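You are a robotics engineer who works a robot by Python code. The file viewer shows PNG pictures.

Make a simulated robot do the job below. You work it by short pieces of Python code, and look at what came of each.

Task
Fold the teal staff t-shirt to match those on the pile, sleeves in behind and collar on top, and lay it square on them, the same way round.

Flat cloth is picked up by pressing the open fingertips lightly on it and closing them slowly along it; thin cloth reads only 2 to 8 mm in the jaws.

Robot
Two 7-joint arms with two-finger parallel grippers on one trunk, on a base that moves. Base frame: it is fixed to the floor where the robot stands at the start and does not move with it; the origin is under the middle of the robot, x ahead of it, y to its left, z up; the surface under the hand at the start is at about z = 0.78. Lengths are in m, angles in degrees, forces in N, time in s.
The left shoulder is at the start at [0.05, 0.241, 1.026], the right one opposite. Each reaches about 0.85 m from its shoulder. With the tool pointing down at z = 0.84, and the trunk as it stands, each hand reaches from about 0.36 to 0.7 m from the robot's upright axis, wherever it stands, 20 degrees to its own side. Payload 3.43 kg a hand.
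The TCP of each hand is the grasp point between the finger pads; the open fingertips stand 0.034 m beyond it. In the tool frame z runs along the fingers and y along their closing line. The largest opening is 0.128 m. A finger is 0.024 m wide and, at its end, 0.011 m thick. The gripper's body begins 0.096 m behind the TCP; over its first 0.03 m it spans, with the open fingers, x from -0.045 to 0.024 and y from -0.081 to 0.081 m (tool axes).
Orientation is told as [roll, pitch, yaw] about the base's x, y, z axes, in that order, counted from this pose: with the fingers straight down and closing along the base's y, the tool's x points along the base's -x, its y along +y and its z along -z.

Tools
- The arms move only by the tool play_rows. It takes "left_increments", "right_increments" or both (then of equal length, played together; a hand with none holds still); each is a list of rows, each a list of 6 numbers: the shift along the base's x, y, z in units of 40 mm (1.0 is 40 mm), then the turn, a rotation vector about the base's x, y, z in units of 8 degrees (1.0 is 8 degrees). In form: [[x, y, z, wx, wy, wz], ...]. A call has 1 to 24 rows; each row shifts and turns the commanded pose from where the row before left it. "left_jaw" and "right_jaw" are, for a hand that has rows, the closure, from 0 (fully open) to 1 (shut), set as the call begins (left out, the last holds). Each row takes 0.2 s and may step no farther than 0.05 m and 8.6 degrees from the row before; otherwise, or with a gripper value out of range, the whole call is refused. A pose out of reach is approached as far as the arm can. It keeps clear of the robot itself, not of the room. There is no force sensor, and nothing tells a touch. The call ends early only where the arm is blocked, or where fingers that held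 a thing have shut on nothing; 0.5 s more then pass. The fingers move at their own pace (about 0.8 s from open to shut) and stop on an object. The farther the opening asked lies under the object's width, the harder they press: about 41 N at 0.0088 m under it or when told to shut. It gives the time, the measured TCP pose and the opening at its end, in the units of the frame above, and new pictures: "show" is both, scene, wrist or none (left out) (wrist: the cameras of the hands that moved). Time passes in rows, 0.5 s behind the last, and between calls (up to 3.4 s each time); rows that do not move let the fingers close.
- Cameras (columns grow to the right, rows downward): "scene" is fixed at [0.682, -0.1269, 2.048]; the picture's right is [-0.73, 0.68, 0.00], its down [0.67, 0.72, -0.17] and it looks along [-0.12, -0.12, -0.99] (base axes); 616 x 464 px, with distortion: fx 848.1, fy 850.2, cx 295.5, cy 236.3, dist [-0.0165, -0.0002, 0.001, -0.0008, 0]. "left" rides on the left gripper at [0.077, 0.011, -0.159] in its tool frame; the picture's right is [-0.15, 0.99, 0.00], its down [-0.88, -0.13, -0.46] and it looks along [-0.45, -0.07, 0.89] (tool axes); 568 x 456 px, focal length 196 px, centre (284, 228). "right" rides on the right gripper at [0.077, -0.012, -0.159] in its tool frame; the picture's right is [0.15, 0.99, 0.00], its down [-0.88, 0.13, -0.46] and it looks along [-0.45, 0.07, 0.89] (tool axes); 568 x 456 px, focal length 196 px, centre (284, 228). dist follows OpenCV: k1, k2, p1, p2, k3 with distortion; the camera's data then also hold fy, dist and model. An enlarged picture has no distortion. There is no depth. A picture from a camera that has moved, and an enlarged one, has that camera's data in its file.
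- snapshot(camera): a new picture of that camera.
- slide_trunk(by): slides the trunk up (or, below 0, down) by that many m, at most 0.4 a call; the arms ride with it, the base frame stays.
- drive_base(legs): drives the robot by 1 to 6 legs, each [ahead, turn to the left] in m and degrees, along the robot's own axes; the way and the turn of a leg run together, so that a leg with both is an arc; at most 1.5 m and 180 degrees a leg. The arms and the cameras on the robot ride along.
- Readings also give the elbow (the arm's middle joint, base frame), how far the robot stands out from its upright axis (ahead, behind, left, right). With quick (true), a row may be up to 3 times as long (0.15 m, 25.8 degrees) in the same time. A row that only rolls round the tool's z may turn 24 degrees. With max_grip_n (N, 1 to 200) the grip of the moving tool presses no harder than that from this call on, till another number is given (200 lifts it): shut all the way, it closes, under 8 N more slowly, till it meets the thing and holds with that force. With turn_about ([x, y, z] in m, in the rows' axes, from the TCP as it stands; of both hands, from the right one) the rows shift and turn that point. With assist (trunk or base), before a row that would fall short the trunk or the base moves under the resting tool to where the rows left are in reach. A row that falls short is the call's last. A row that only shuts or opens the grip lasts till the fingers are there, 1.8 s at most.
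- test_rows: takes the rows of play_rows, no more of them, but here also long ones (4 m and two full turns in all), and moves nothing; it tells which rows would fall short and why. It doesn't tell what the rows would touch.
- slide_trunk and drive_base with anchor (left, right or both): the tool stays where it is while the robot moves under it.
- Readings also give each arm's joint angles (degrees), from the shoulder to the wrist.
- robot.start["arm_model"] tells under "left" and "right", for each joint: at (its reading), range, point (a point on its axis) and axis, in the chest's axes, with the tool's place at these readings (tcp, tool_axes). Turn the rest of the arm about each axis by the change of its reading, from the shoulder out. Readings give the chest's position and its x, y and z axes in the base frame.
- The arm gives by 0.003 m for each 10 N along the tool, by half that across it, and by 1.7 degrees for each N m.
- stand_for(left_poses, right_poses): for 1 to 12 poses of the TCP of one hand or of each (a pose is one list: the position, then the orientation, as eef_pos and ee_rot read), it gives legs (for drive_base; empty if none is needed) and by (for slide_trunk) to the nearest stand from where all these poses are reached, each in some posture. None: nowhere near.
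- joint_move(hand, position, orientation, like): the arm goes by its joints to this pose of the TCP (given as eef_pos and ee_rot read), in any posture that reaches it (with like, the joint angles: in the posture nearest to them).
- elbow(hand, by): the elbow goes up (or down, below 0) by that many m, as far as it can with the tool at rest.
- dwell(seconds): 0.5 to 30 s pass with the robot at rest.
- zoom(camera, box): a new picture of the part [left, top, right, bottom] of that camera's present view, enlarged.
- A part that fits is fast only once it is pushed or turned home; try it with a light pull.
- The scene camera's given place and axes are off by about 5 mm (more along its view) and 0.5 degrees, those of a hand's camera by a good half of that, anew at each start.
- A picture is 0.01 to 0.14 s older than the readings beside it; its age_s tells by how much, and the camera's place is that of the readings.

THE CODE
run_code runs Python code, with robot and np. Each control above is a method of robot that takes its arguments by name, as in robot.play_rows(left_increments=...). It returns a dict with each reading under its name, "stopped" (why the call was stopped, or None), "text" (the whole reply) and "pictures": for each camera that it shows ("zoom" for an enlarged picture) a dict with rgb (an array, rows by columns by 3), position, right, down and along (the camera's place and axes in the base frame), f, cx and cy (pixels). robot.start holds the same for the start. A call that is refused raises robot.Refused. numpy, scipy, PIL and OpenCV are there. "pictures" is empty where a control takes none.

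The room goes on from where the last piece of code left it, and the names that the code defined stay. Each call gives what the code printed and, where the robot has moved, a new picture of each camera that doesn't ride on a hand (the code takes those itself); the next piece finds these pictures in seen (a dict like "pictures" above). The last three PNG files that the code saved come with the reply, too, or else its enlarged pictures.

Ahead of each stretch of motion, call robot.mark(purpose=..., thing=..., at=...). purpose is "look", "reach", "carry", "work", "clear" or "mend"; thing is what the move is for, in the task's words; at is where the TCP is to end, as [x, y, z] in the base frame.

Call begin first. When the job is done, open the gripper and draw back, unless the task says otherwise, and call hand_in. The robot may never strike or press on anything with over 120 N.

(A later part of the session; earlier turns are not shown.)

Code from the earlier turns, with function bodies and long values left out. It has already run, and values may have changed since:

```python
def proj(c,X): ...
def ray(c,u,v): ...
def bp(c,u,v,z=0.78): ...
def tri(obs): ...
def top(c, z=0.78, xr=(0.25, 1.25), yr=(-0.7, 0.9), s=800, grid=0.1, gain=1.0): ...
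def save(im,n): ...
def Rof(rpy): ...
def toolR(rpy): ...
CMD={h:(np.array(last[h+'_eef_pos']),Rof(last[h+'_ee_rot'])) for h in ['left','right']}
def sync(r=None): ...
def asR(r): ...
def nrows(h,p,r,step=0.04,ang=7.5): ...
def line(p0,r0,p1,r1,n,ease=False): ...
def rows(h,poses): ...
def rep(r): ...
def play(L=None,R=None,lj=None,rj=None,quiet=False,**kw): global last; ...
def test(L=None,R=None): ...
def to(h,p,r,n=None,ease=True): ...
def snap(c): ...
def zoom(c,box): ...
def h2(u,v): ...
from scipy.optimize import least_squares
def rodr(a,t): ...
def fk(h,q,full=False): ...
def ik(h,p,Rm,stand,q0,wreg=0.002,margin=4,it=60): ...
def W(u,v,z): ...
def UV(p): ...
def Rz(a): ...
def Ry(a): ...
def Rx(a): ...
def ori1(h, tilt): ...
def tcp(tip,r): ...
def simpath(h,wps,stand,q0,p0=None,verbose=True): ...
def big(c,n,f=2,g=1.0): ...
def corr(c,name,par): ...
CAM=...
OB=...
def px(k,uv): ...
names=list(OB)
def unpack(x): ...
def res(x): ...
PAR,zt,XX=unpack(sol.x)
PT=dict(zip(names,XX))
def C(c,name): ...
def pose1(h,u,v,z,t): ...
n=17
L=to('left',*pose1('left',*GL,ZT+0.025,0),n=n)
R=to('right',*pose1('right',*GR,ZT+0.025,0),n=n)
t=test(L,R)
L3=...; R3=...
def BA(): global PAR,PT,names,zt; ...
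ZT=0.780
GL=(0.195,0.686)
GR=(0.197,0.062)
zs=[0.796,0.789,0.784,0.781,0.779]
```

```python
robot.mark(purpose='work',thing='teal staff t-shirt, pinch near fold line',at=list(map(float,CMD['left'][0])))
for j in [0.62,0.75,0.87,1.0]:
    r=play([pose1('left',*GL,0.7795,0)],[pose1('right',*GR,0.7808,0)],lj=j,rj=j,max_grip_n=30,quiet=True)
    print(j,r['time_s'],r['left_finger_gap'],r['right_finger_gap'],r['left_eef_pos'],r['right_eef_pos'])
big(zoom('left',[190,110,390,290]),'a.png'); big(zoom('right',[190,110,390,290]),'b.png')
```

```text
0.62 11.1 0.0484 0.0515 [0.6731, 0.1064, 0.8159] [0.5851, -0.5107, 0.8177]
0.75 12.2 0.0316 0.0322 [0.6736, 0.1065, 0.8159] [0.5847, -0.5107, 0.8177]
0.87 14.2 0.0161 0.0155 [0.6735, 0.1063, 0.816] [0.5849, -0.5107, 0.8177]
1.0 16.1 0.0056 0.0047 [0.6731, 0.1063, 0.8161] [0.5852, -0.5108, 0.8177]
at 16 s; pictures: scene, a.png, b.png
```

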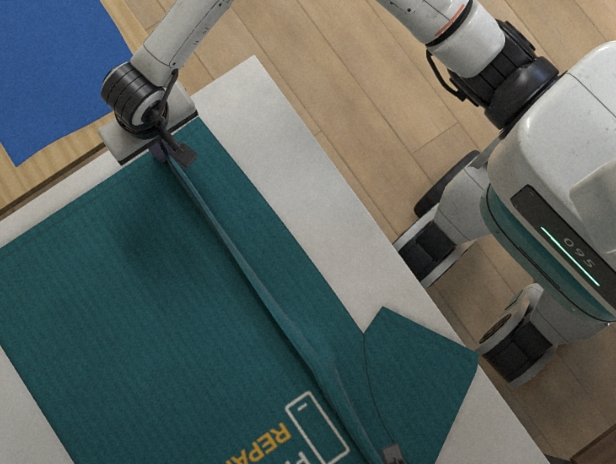

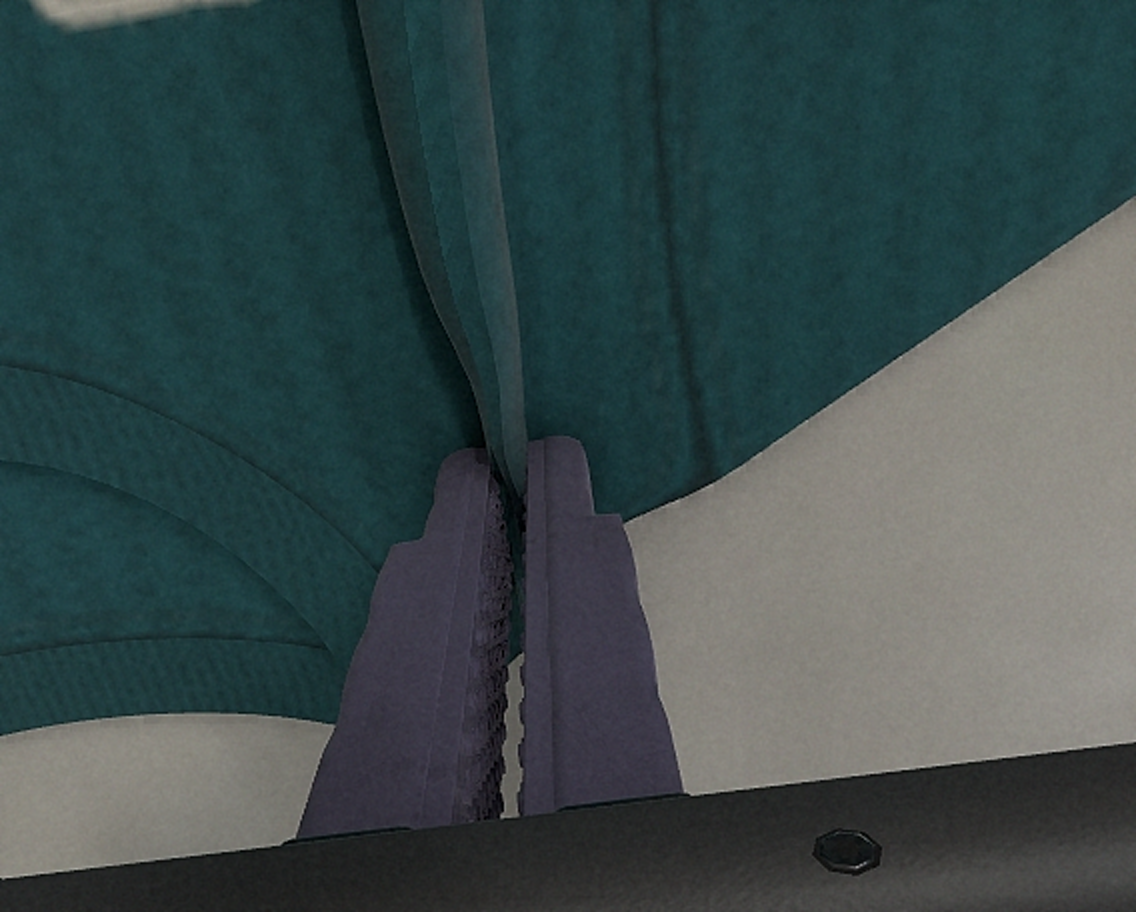

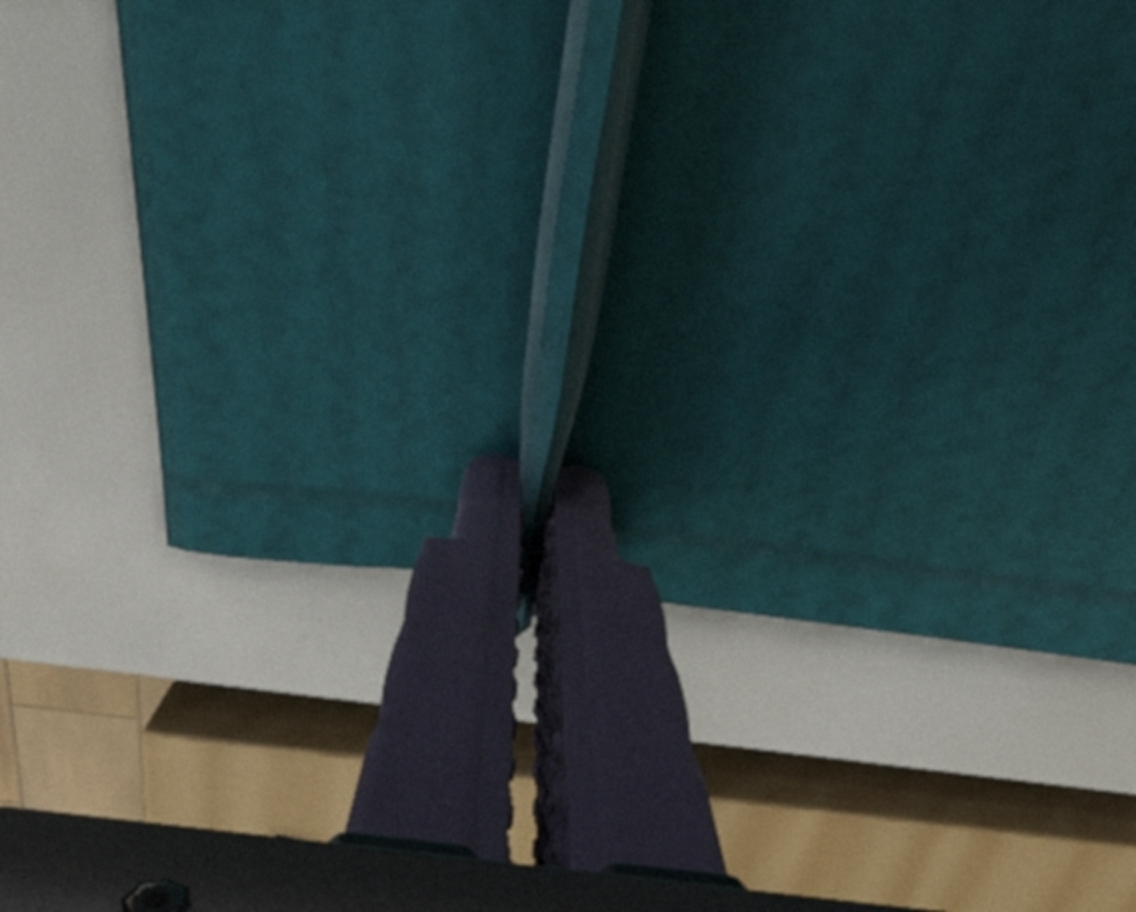

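```python
S=C(seen['scene'],'scene')
print('near edge',UV(bp(S,197,113,zt)),UV(bp(S,365,332,zt)),'far',UV(bp(S,0,364,zt)),UV(bp(S,61,463,zt)))
def both(u,z,t,dv,du=0.0):
    return pose1('left',u+du/2,0.687+dv,z,t),pose1('right',u+0.002-du/2,0.061+dv,z,t)
n=18; L=[];R=[]
for i in range(1,n+1):
    s=i/n; e=0.4*s+0.6*(0.5-0.5*np.cos(np.pi*s))
    u=0.195+0.07*np.sin(np.pi*e)+(0.135-0.195)*e**2
    a,b=both(u,0.781+(1.30-0.781)*e,55*e**1.3,0.04*e); L.append(a);R.append(b)
print(np.linalg.norm(np.array(rows('left',L))[:,:3],axis=1).max()*0.04)
t=test(L,R)
if 'every row' in t['text']:
    robot.mark(purpose='work',thing='teal staff t-shirt, lift by near fold line',at=list(map(float,L[-1][0])))
    play(L,R)
    big(snap('left'),'a.png'); big(snap('right'),'b.png',g=1.3)
```

```text
near edge [0.121  0.0367] [0.1029 0.4596] far [0.5723 0.1913] [0.5735 0.3623]
0.03884931085308979
every row is in reach
t 20.1 stopped None base [0.1715, 0.0004, -0.1] chest [0.1714, -0.0001, 1.0259]
  left [0.5923, 0.1596, 1.3196] [-54.9, 0.0, 81.3] gap 0.005 elb [0.335, 0.409, 1.261] q [153.6, 36.2, -84.6, 87.4, -78.7, 95.3, -42.3]
  right [0.503, -0.4592, 1.3201] [54.9, 0.1, -98.3] gap 0.0047 elb [0.126, -0.463, 1.221] q [31.1, 133.1, 19.4, 84.4, -56.8, 85.7, -75.6]
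at 21 s; pictures: scene, a.png, b.png
```

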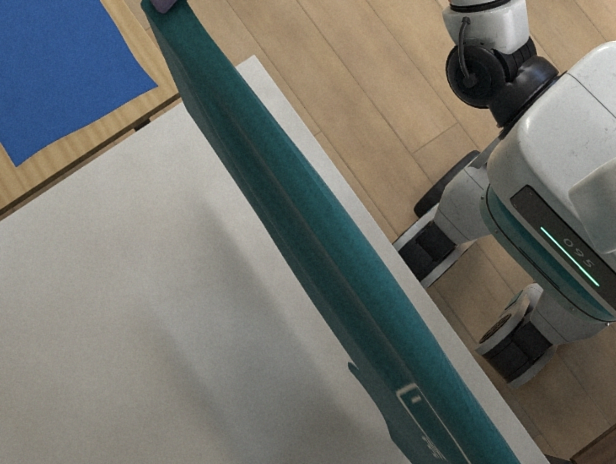

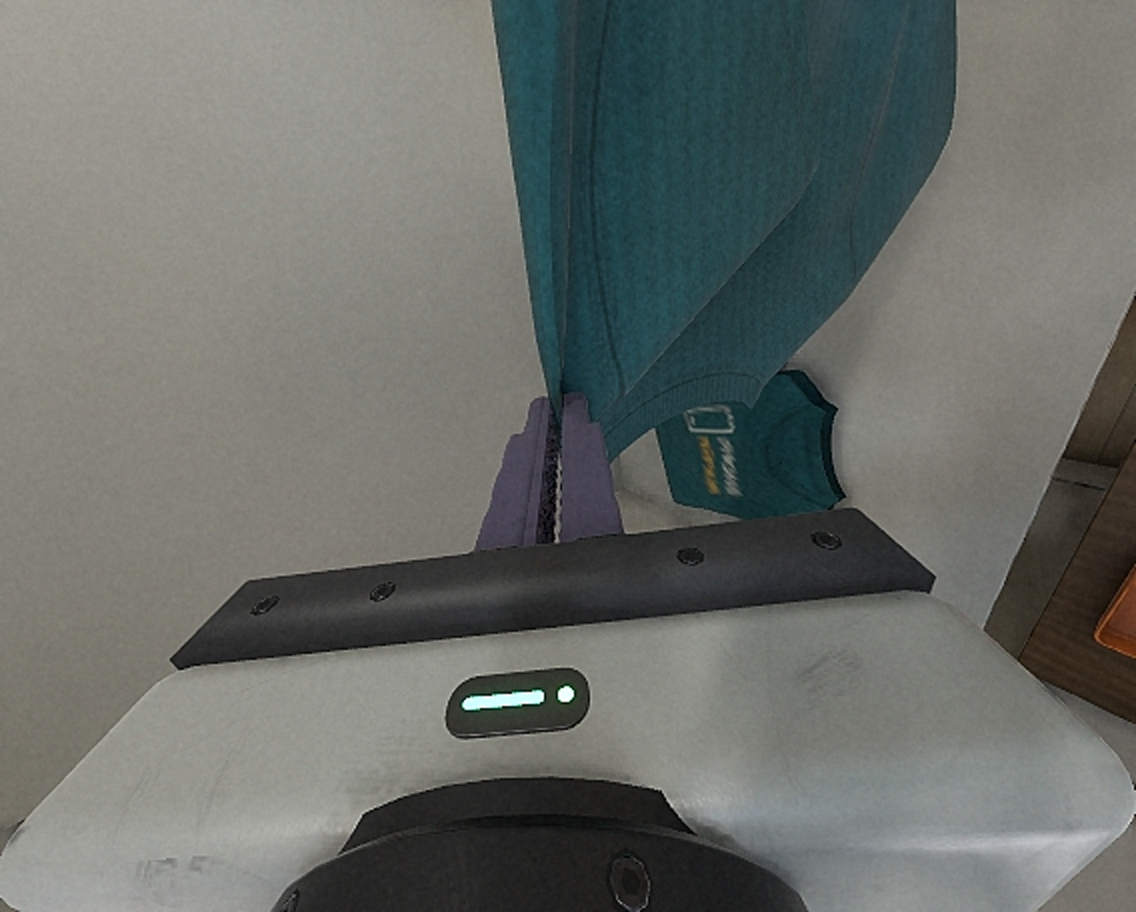

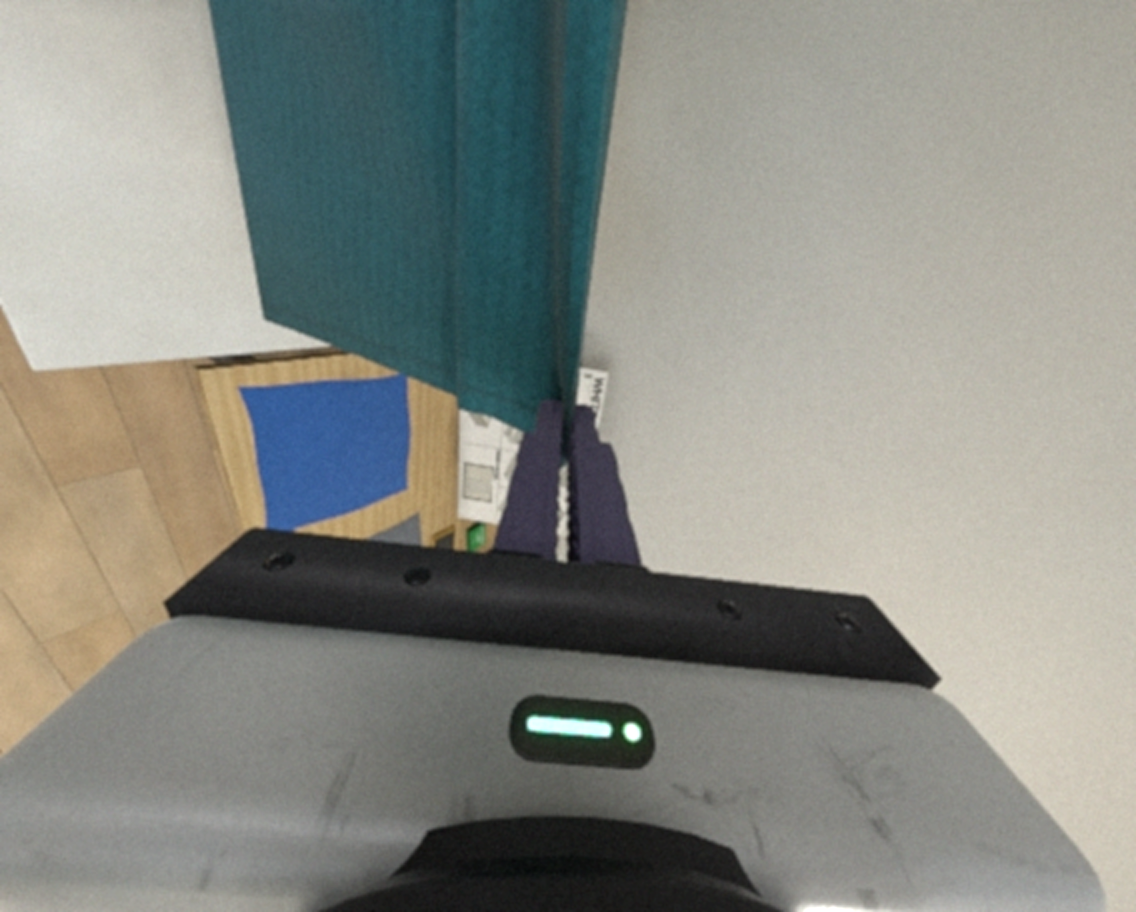

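```python
S4=C(seen['scene'],'scene'); L4=C(snap('left'),'left'); R4=C(snap('right'),'right')
Z4=C(zoom('scene',[300,310,500,464]),'scene'); big(Z4,'a.png',g=1.3)
Z4l=C(zoom('left',[340,0,540,220]),'left'); big(Z4l,'b.png',g=1.3)
for zz in [0.782,0.82,0.86,0.9]:
    print(zz,UV(bp(S4,348,363,zz)),UV(bp(S4,392,440,zz)),'| left',UV(bp(L4,*h2(950,145),zz)),UV(bp(L4,*h2(848,298),zz)),'| hem',UV(bp(R4,*h2(264,318),zz)))
```

```text
0.782 [0.1499 0.4823] [0.1612 0.6089] | left [0.1474 0.6133] [0.2182 0.76  ] | hem [0.1921 0.0524]
0.82 [0.1524 0.4816] [0.1634 0.6044] | left [0.1364 0.6157] [0.2029 0.7534] | hem [0.1788 0.0601]
0.86 [0.1551 0.4808] [0.1657 0.5997] | left [0.1249 0.6183] [0.1868 0.7464] | hem [0.1648 0.0683]
0.9 [0.1578 0.4801] [0.168  0.5949] | left [0.1134 0.6208] [0.1706 0.7394] | hem [0.1508 0.0765]
at 22 s; pictures: a.png, b.png
```

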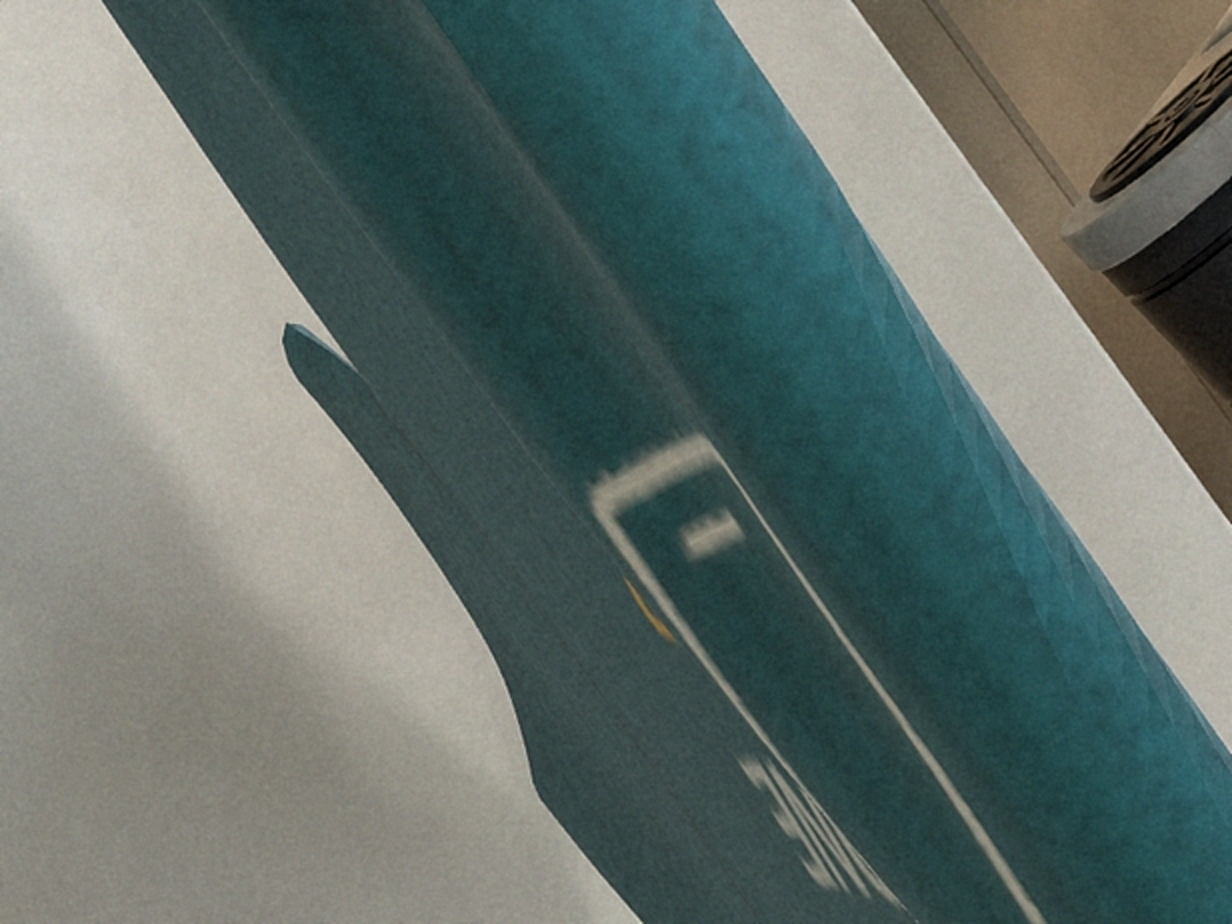

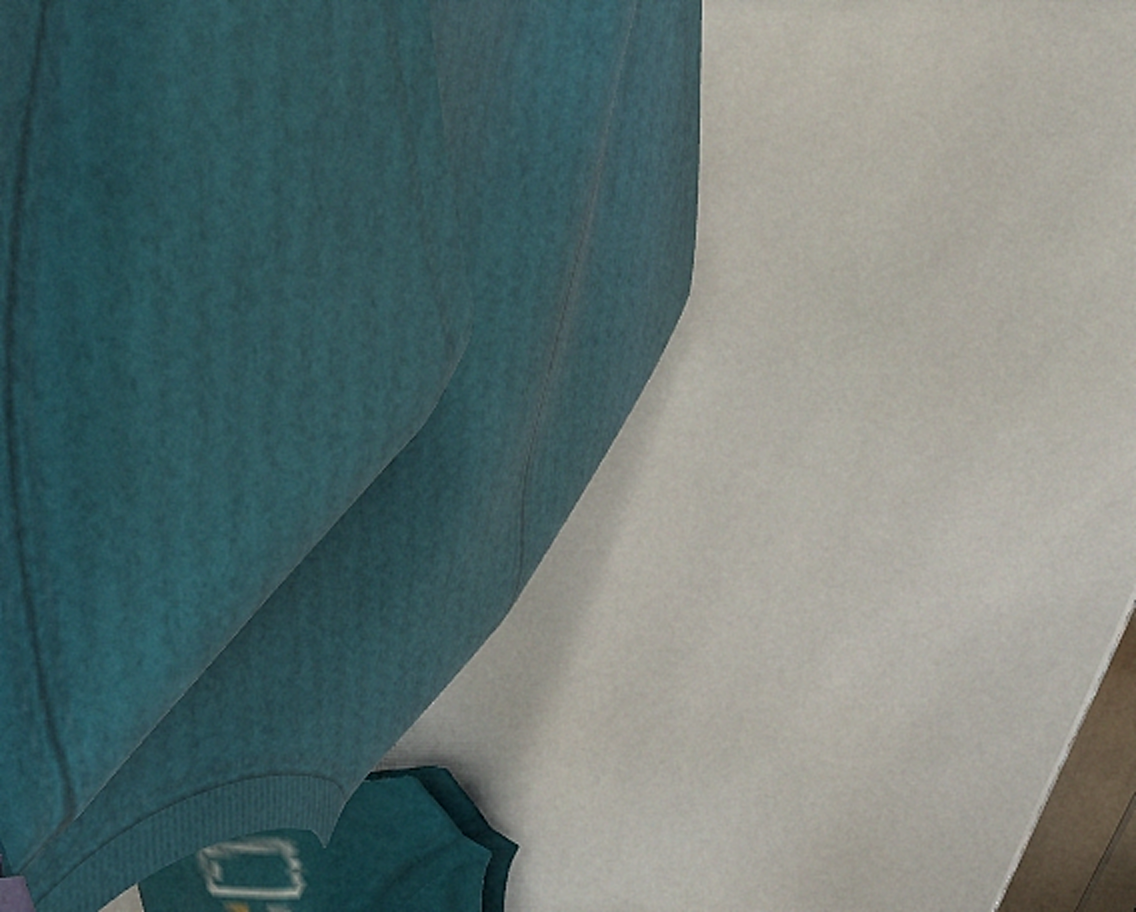

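```python
print(tri([(Z4,*h2(535,790)),(Z4l,*h2(690,295))]))
SP=0.002
def both(u,z,t,dv=0.04,du=0.0):
    return pose1('left',u+du/2,0.687+dv+SP,z,t),pose1('right',u+0.002-du/2,0.061+dv-SP,z,t)
path=[(0.130,1.315,55),(0.128,1.33,55),(0.133,1.338,55),(0.146,1.333,55),(0.164,1.318,54)]
for i in range(1,14):
    s=i/13; path.append((0.164+(0.405-0.164)*s,1.318+(1.075-1.318)*s,54-19*s))
LR=[both(*p) for p in path]; L=[a for a,b in LR];R=[b for a,b in LR]
t=test(L,R)
if 'every row' in t['text']:
    robot.mark(purpose='work',thing='teal staff t-shirt, lay far sleeve and side face down',at=list(map(float,L[-1][0])))
    play(L,R)
    L5=C(snap('left'),'left');R5=C(snap('right'),'right')
    big(L5,'a.png'); big(R5,'b.png',g=1.3)
```

```text
(array([0.6363, 0.0308, 0.7908]), [array([0. , 0.2]), array([ 0.1, -0.1])])
every row is in reach
t 26.8 stopped None base [0.1715, 0.0004, -0.1] chest [0.1712, 0.0, 1.0254]
  left [0.8678, 0.1209, 1.1024] [-35.2, -0.2, 81.6] gap 0.0047 elb [0.49, 0.273, 1.176] q [119.6, 9.4, -95.3, 39.5, -84.4, 79.6, -67.5]
  right [0.7779, -0.502, 1.1029] [35.1, -0.1, -98.3] gap 0.0047 elb [0.355, -0.442, 1.222] q [-29.8, 138.0, 27.0, 56.6, -51.6, 66.8, -86.5]
at 27 s; pictures: scene, a.png, b.png
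```

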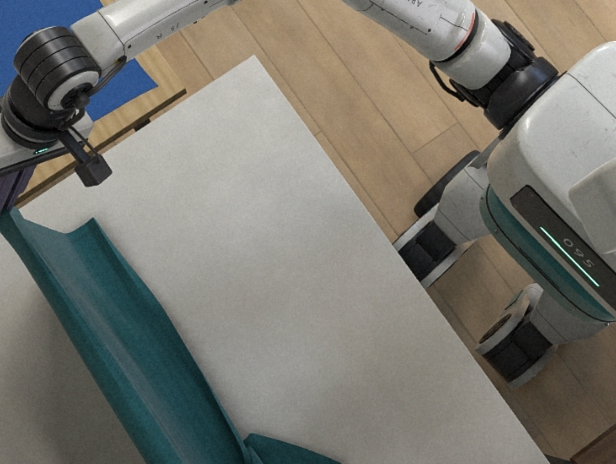

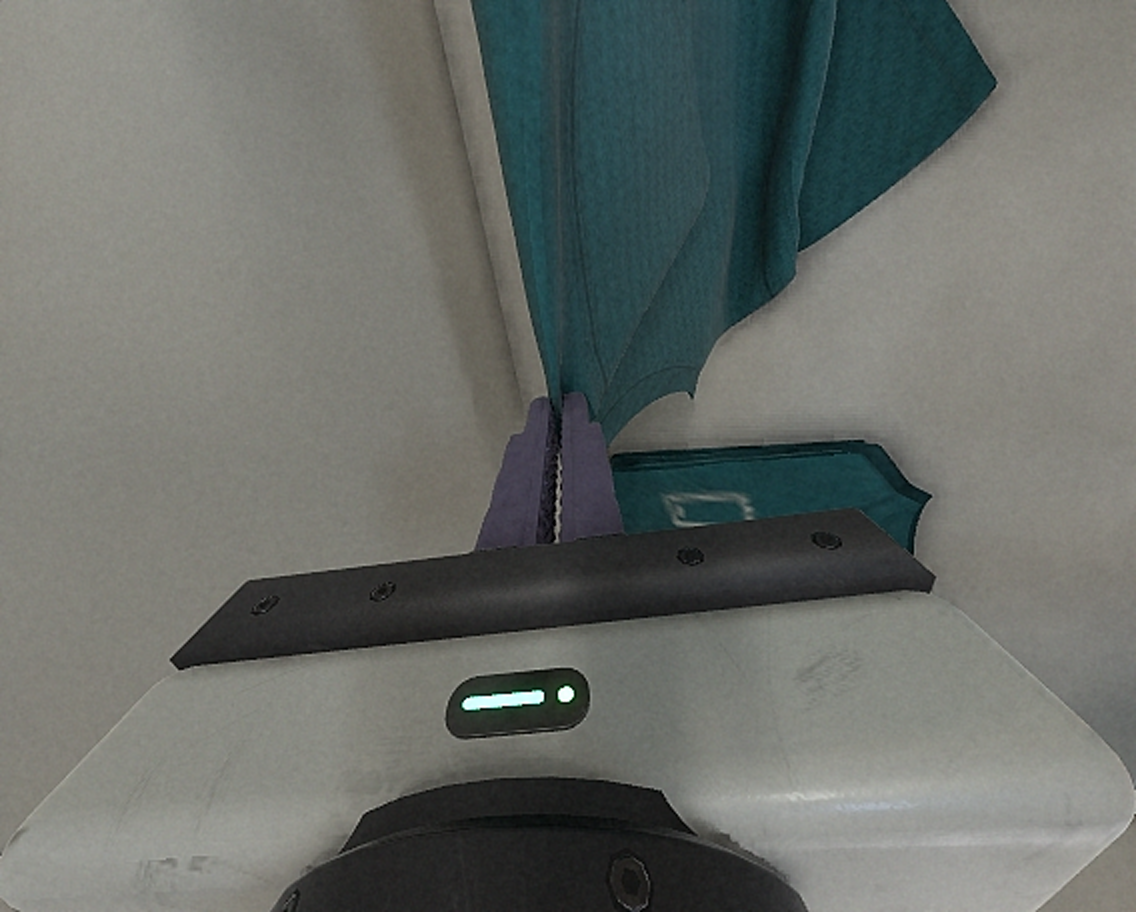

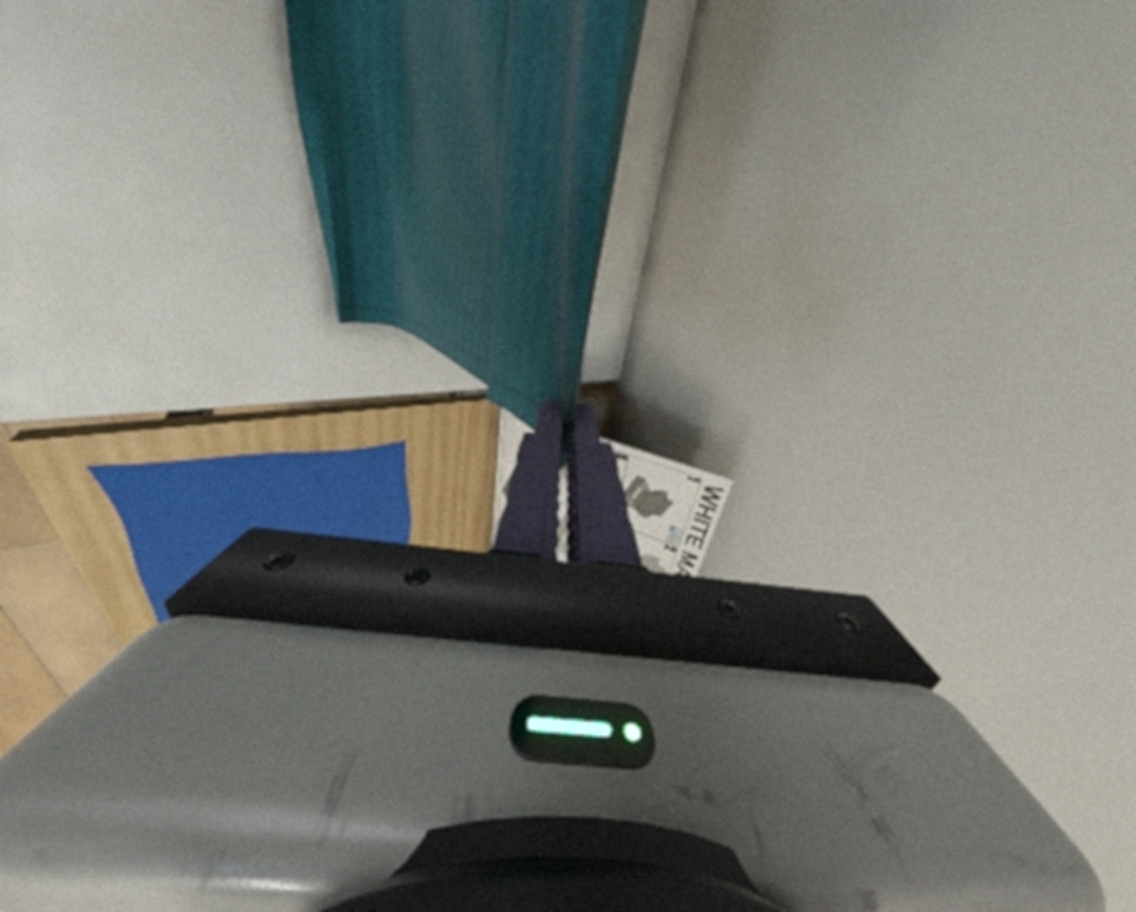

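```python
S5=C(seen['scene'],'scene')
Za=C(zoom('scene',[0,190,200,340]),'scene'); big(Za,'a.png',g=1.5)
Zb=C(zoom('scene',[150,320,350,464]),'scene'); big(Zb,'b.png',g=1.5)
Zl=C(zoom('left',[320,0,520,210]),'left'); big(Zl,'c.png',g=1.5)
print('hem',UV(bp(S5,94,218,zt)),UV(bp(S5,160,305,zt)),UV(bp(S5,243,440,zt)),UV(bp(S5,252,434,zt)))
print('tip',UV(bp(L5,*h2(997,84),zt)),UV(bp(L5,*h2(800,250),zt)),UV(bp(L5,*h2(775,295),zt)), UV(bp(R5,*h2(340,321),zt)))
```

```text
hem [0.341  0.0856] [0.3309 0.2529] [0.3391 0.4854] [0.3235 0.4859]
tip [0.2394 0.5996] [0.3424 0.6829] [0.3596 0.7195] [0.3438 0.09  ]
at 28 s; pictures: a.png, b.png, c.png
```

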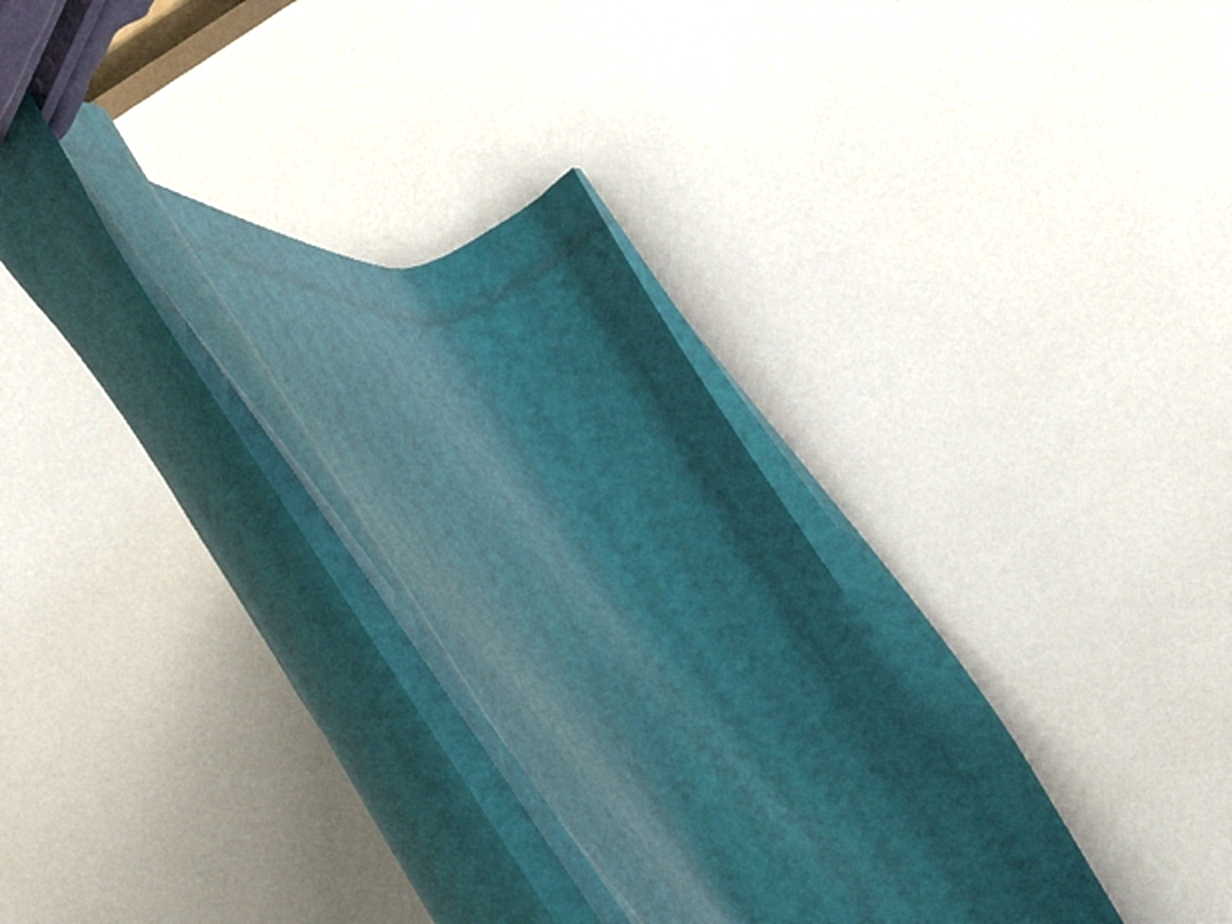

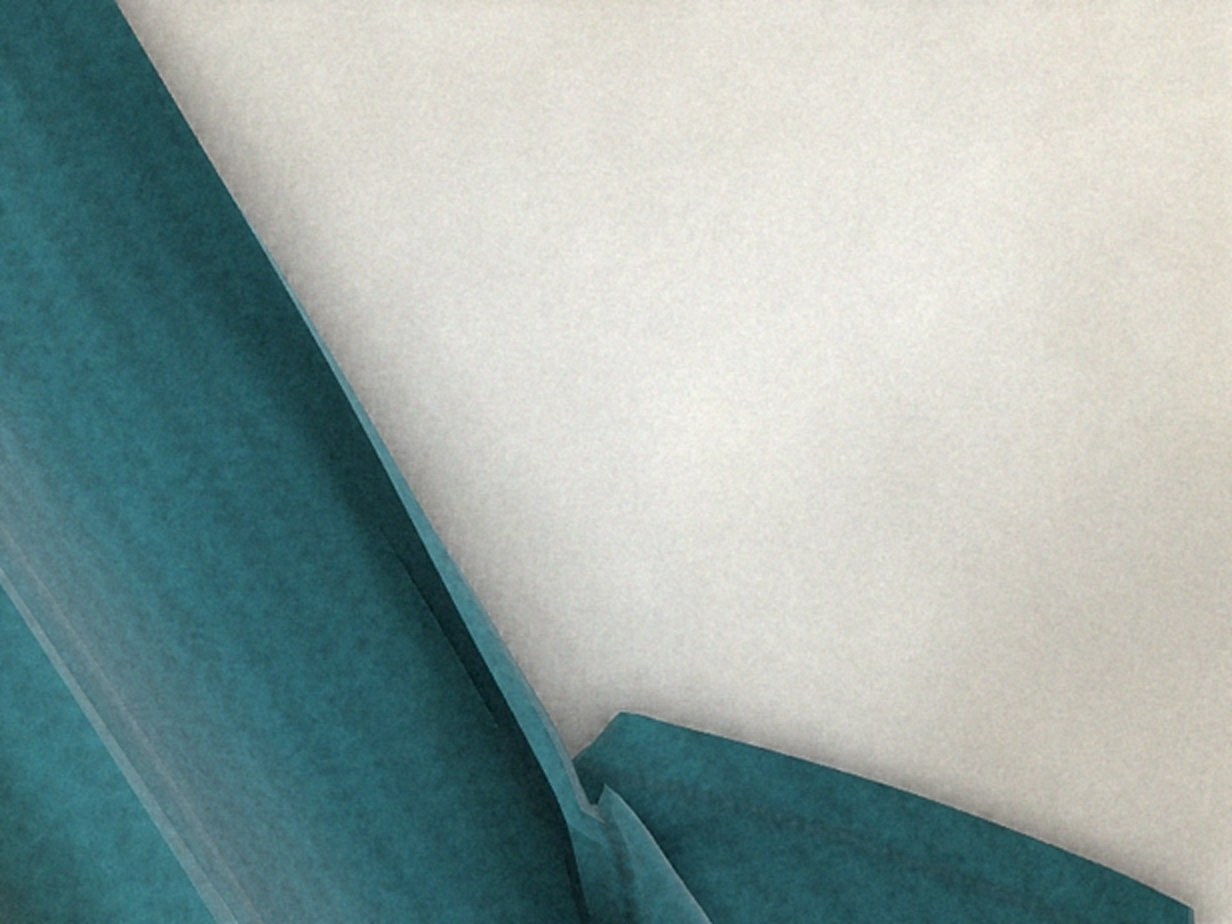

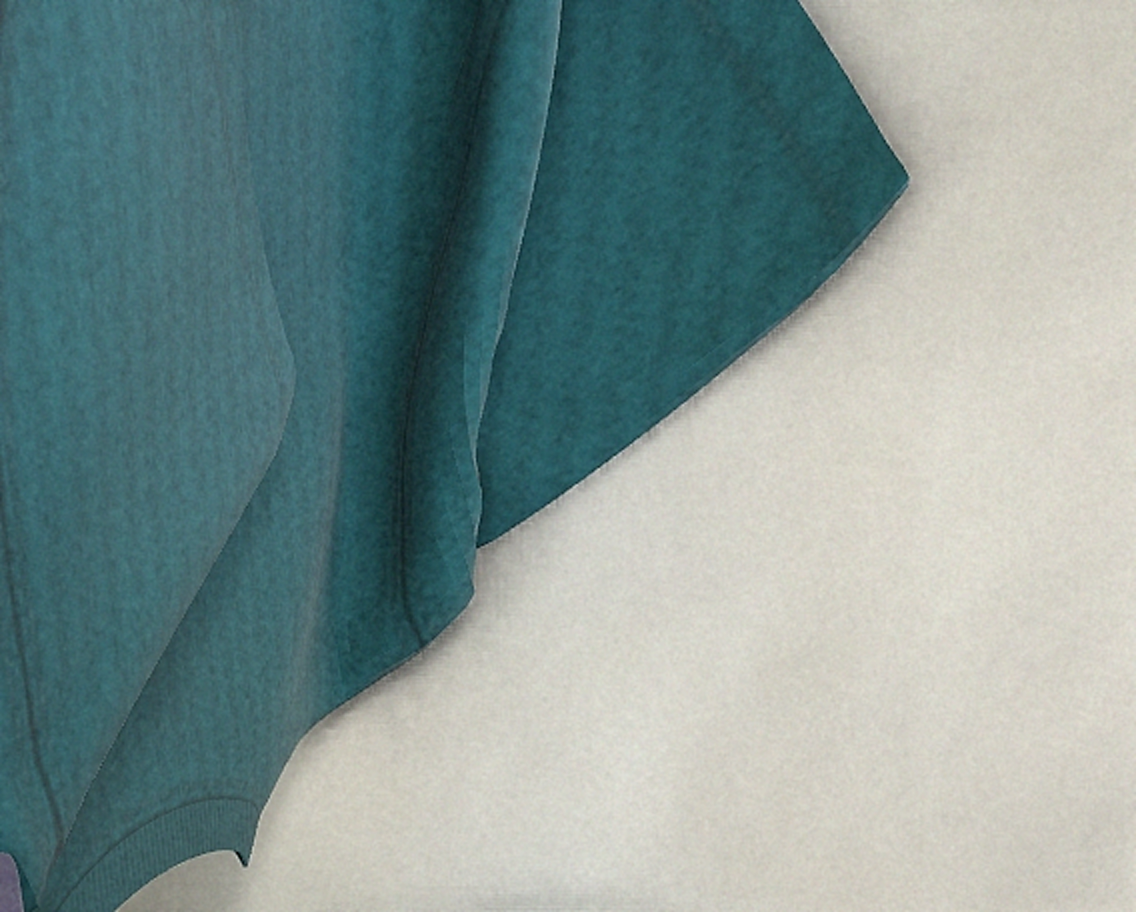

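```python
path=[]
for i in range(1,9):
    s=i/8; e=0.4*s+0.6*(0.5-0.5*np.cos(np.pi*s)); path.append((0.405+(0.525-0.405)*e,1.075+0.008*e,35+22*e))
LR=[both(*p) for p in path]; L=[a for a,b in LR];R=[b for a,b in LR]
t=test(L,R)
if 'every row' in t['text']:
    robot.mark(purpose='work',thing='teal staff t-shirt, draw far side flat',at=list(map(float,L[-1][0])))
    play(L,R)
    L5=C(snap('left'),'left');R5=C(snap('right'),'right')
    big(L5,'a.png',g=1.3); big(R5,'b.png',g=1.3)
```

```text
every row is in reach
t 30.0 stopped None base [0.1715, 0.0004, -0.1] chest [0.1711, 0.0, 1.0254]
  left [0.9776, 0.105, 1.1014] [-56.8, 0.0, 81.4] gap 0.0047 elb [0.511, 0.222, 1.135] q [111.0, 0.0, -95.1, 20.8, -91.4, 52.4, -74.2]
  right [0.8871, -0.5179, 1.1021] [56.8, 0.1, -98.1] gap 0.0047 elb [0.398, -0.438, 1.188] q [-43.3, 138.6, 31.9, 49.8, -52.2, 39.0, -88.4]
at 31 s; pictures: scene, a.png, b.png
```

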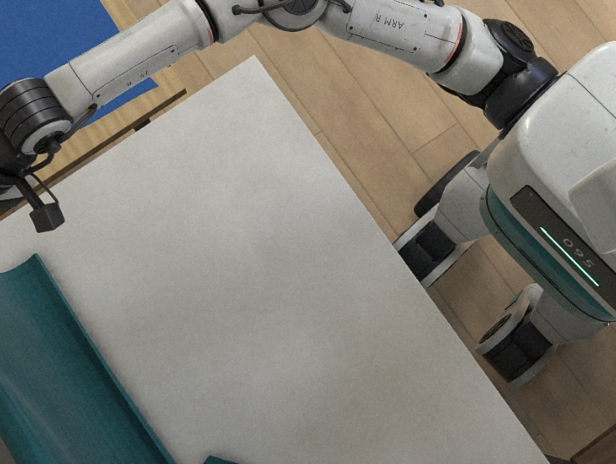

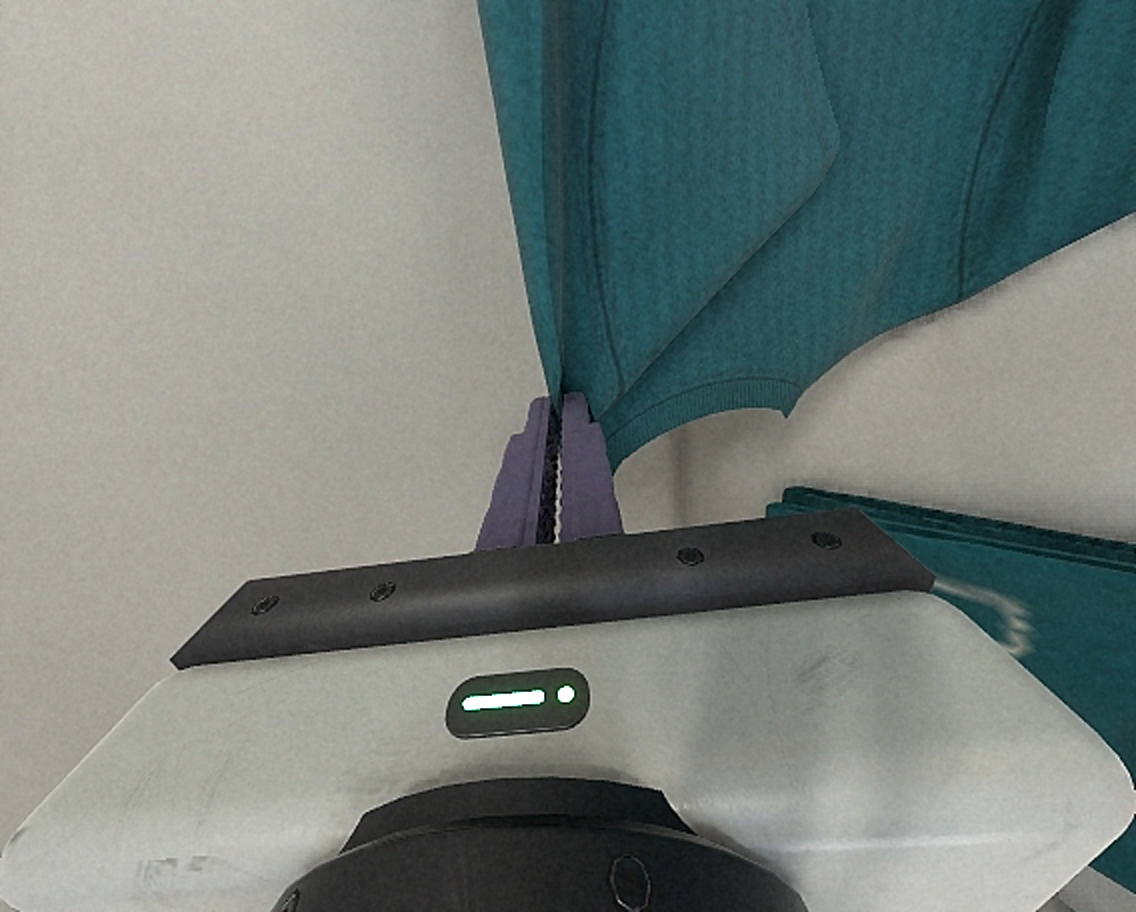

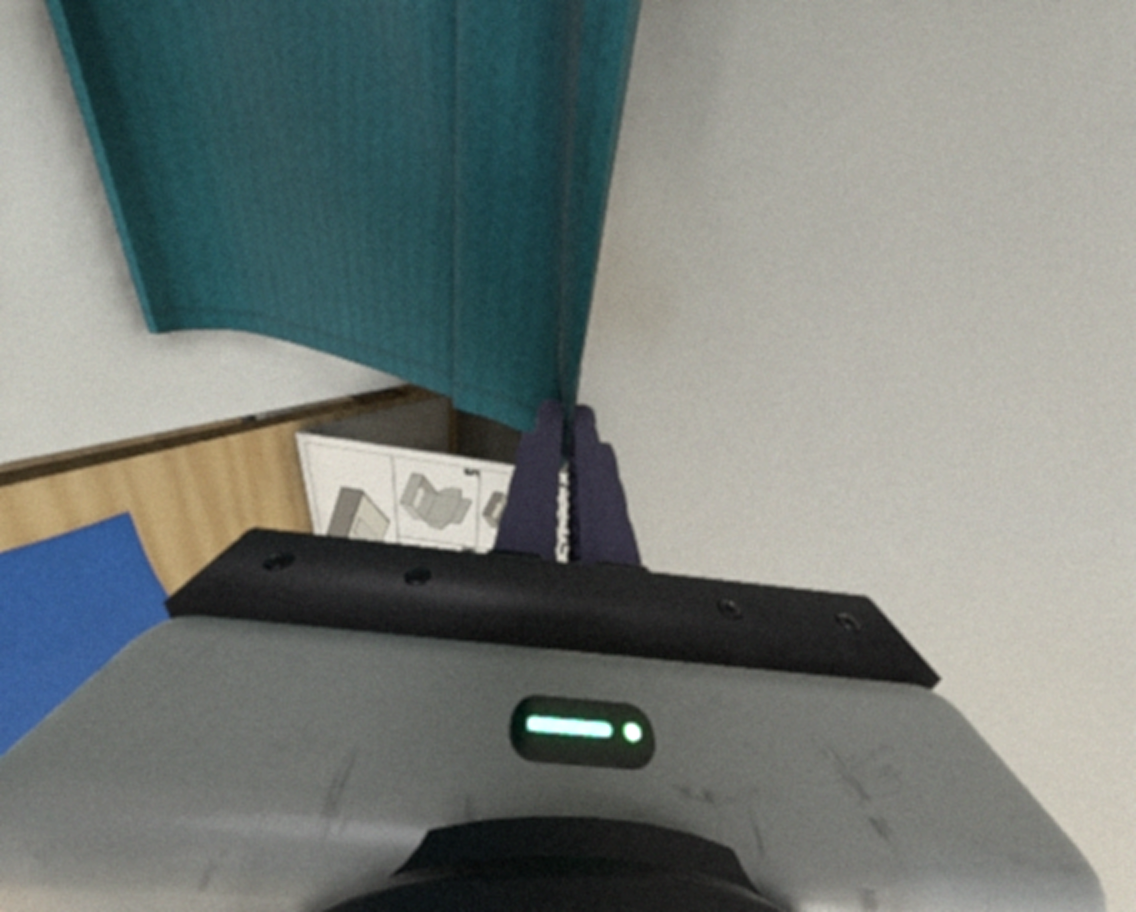

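```python
S5=C(seen['scene'],'scene')
Za=C(zoom('scene',[0,230,160,350]),'scene'); big(Za,'a.png',g=1.4)
Zb=C(zoom('scene',[100,350,260,464]),'scene'); big(Zb,'b.png',g=1.4)
Zl=C(zoom('left',[368,0,568,210]),'left'); big(Zl,'c.png',g=1.5)
X,e=tri([(S5,37,254),(R5,*h2(152,333))]); print('hem corner',X,UV(X),e)
print('edge',UV(bp(S5,37,254,zt)),UV(bp(S5,110,356,zt)),UV(bp(S5,176,463,zt)),'sleeve',UV(bp(S5,209,456,zt)))
print('shoulder seam',UV(bp(L5,*h2(960,303),zt)),UV(bp(L5,*h2(1135,214),zt)))
```

```text
hem corner [ 0.8222 -0.5079  0.8388] [0.4323 0.0998] [array([-0.4, -0. ]), array([-0.6, -0.3])]
edge [0.4412 0.0832] [0.4326 0.2738] [0.4368 0.457 ] sleeve [0.3921 0.476 ]
shoulder seam [0.4569 0.7276] [0.3954 0.6815]
at 31 s; pictures: a.png, b.png, c.png
```

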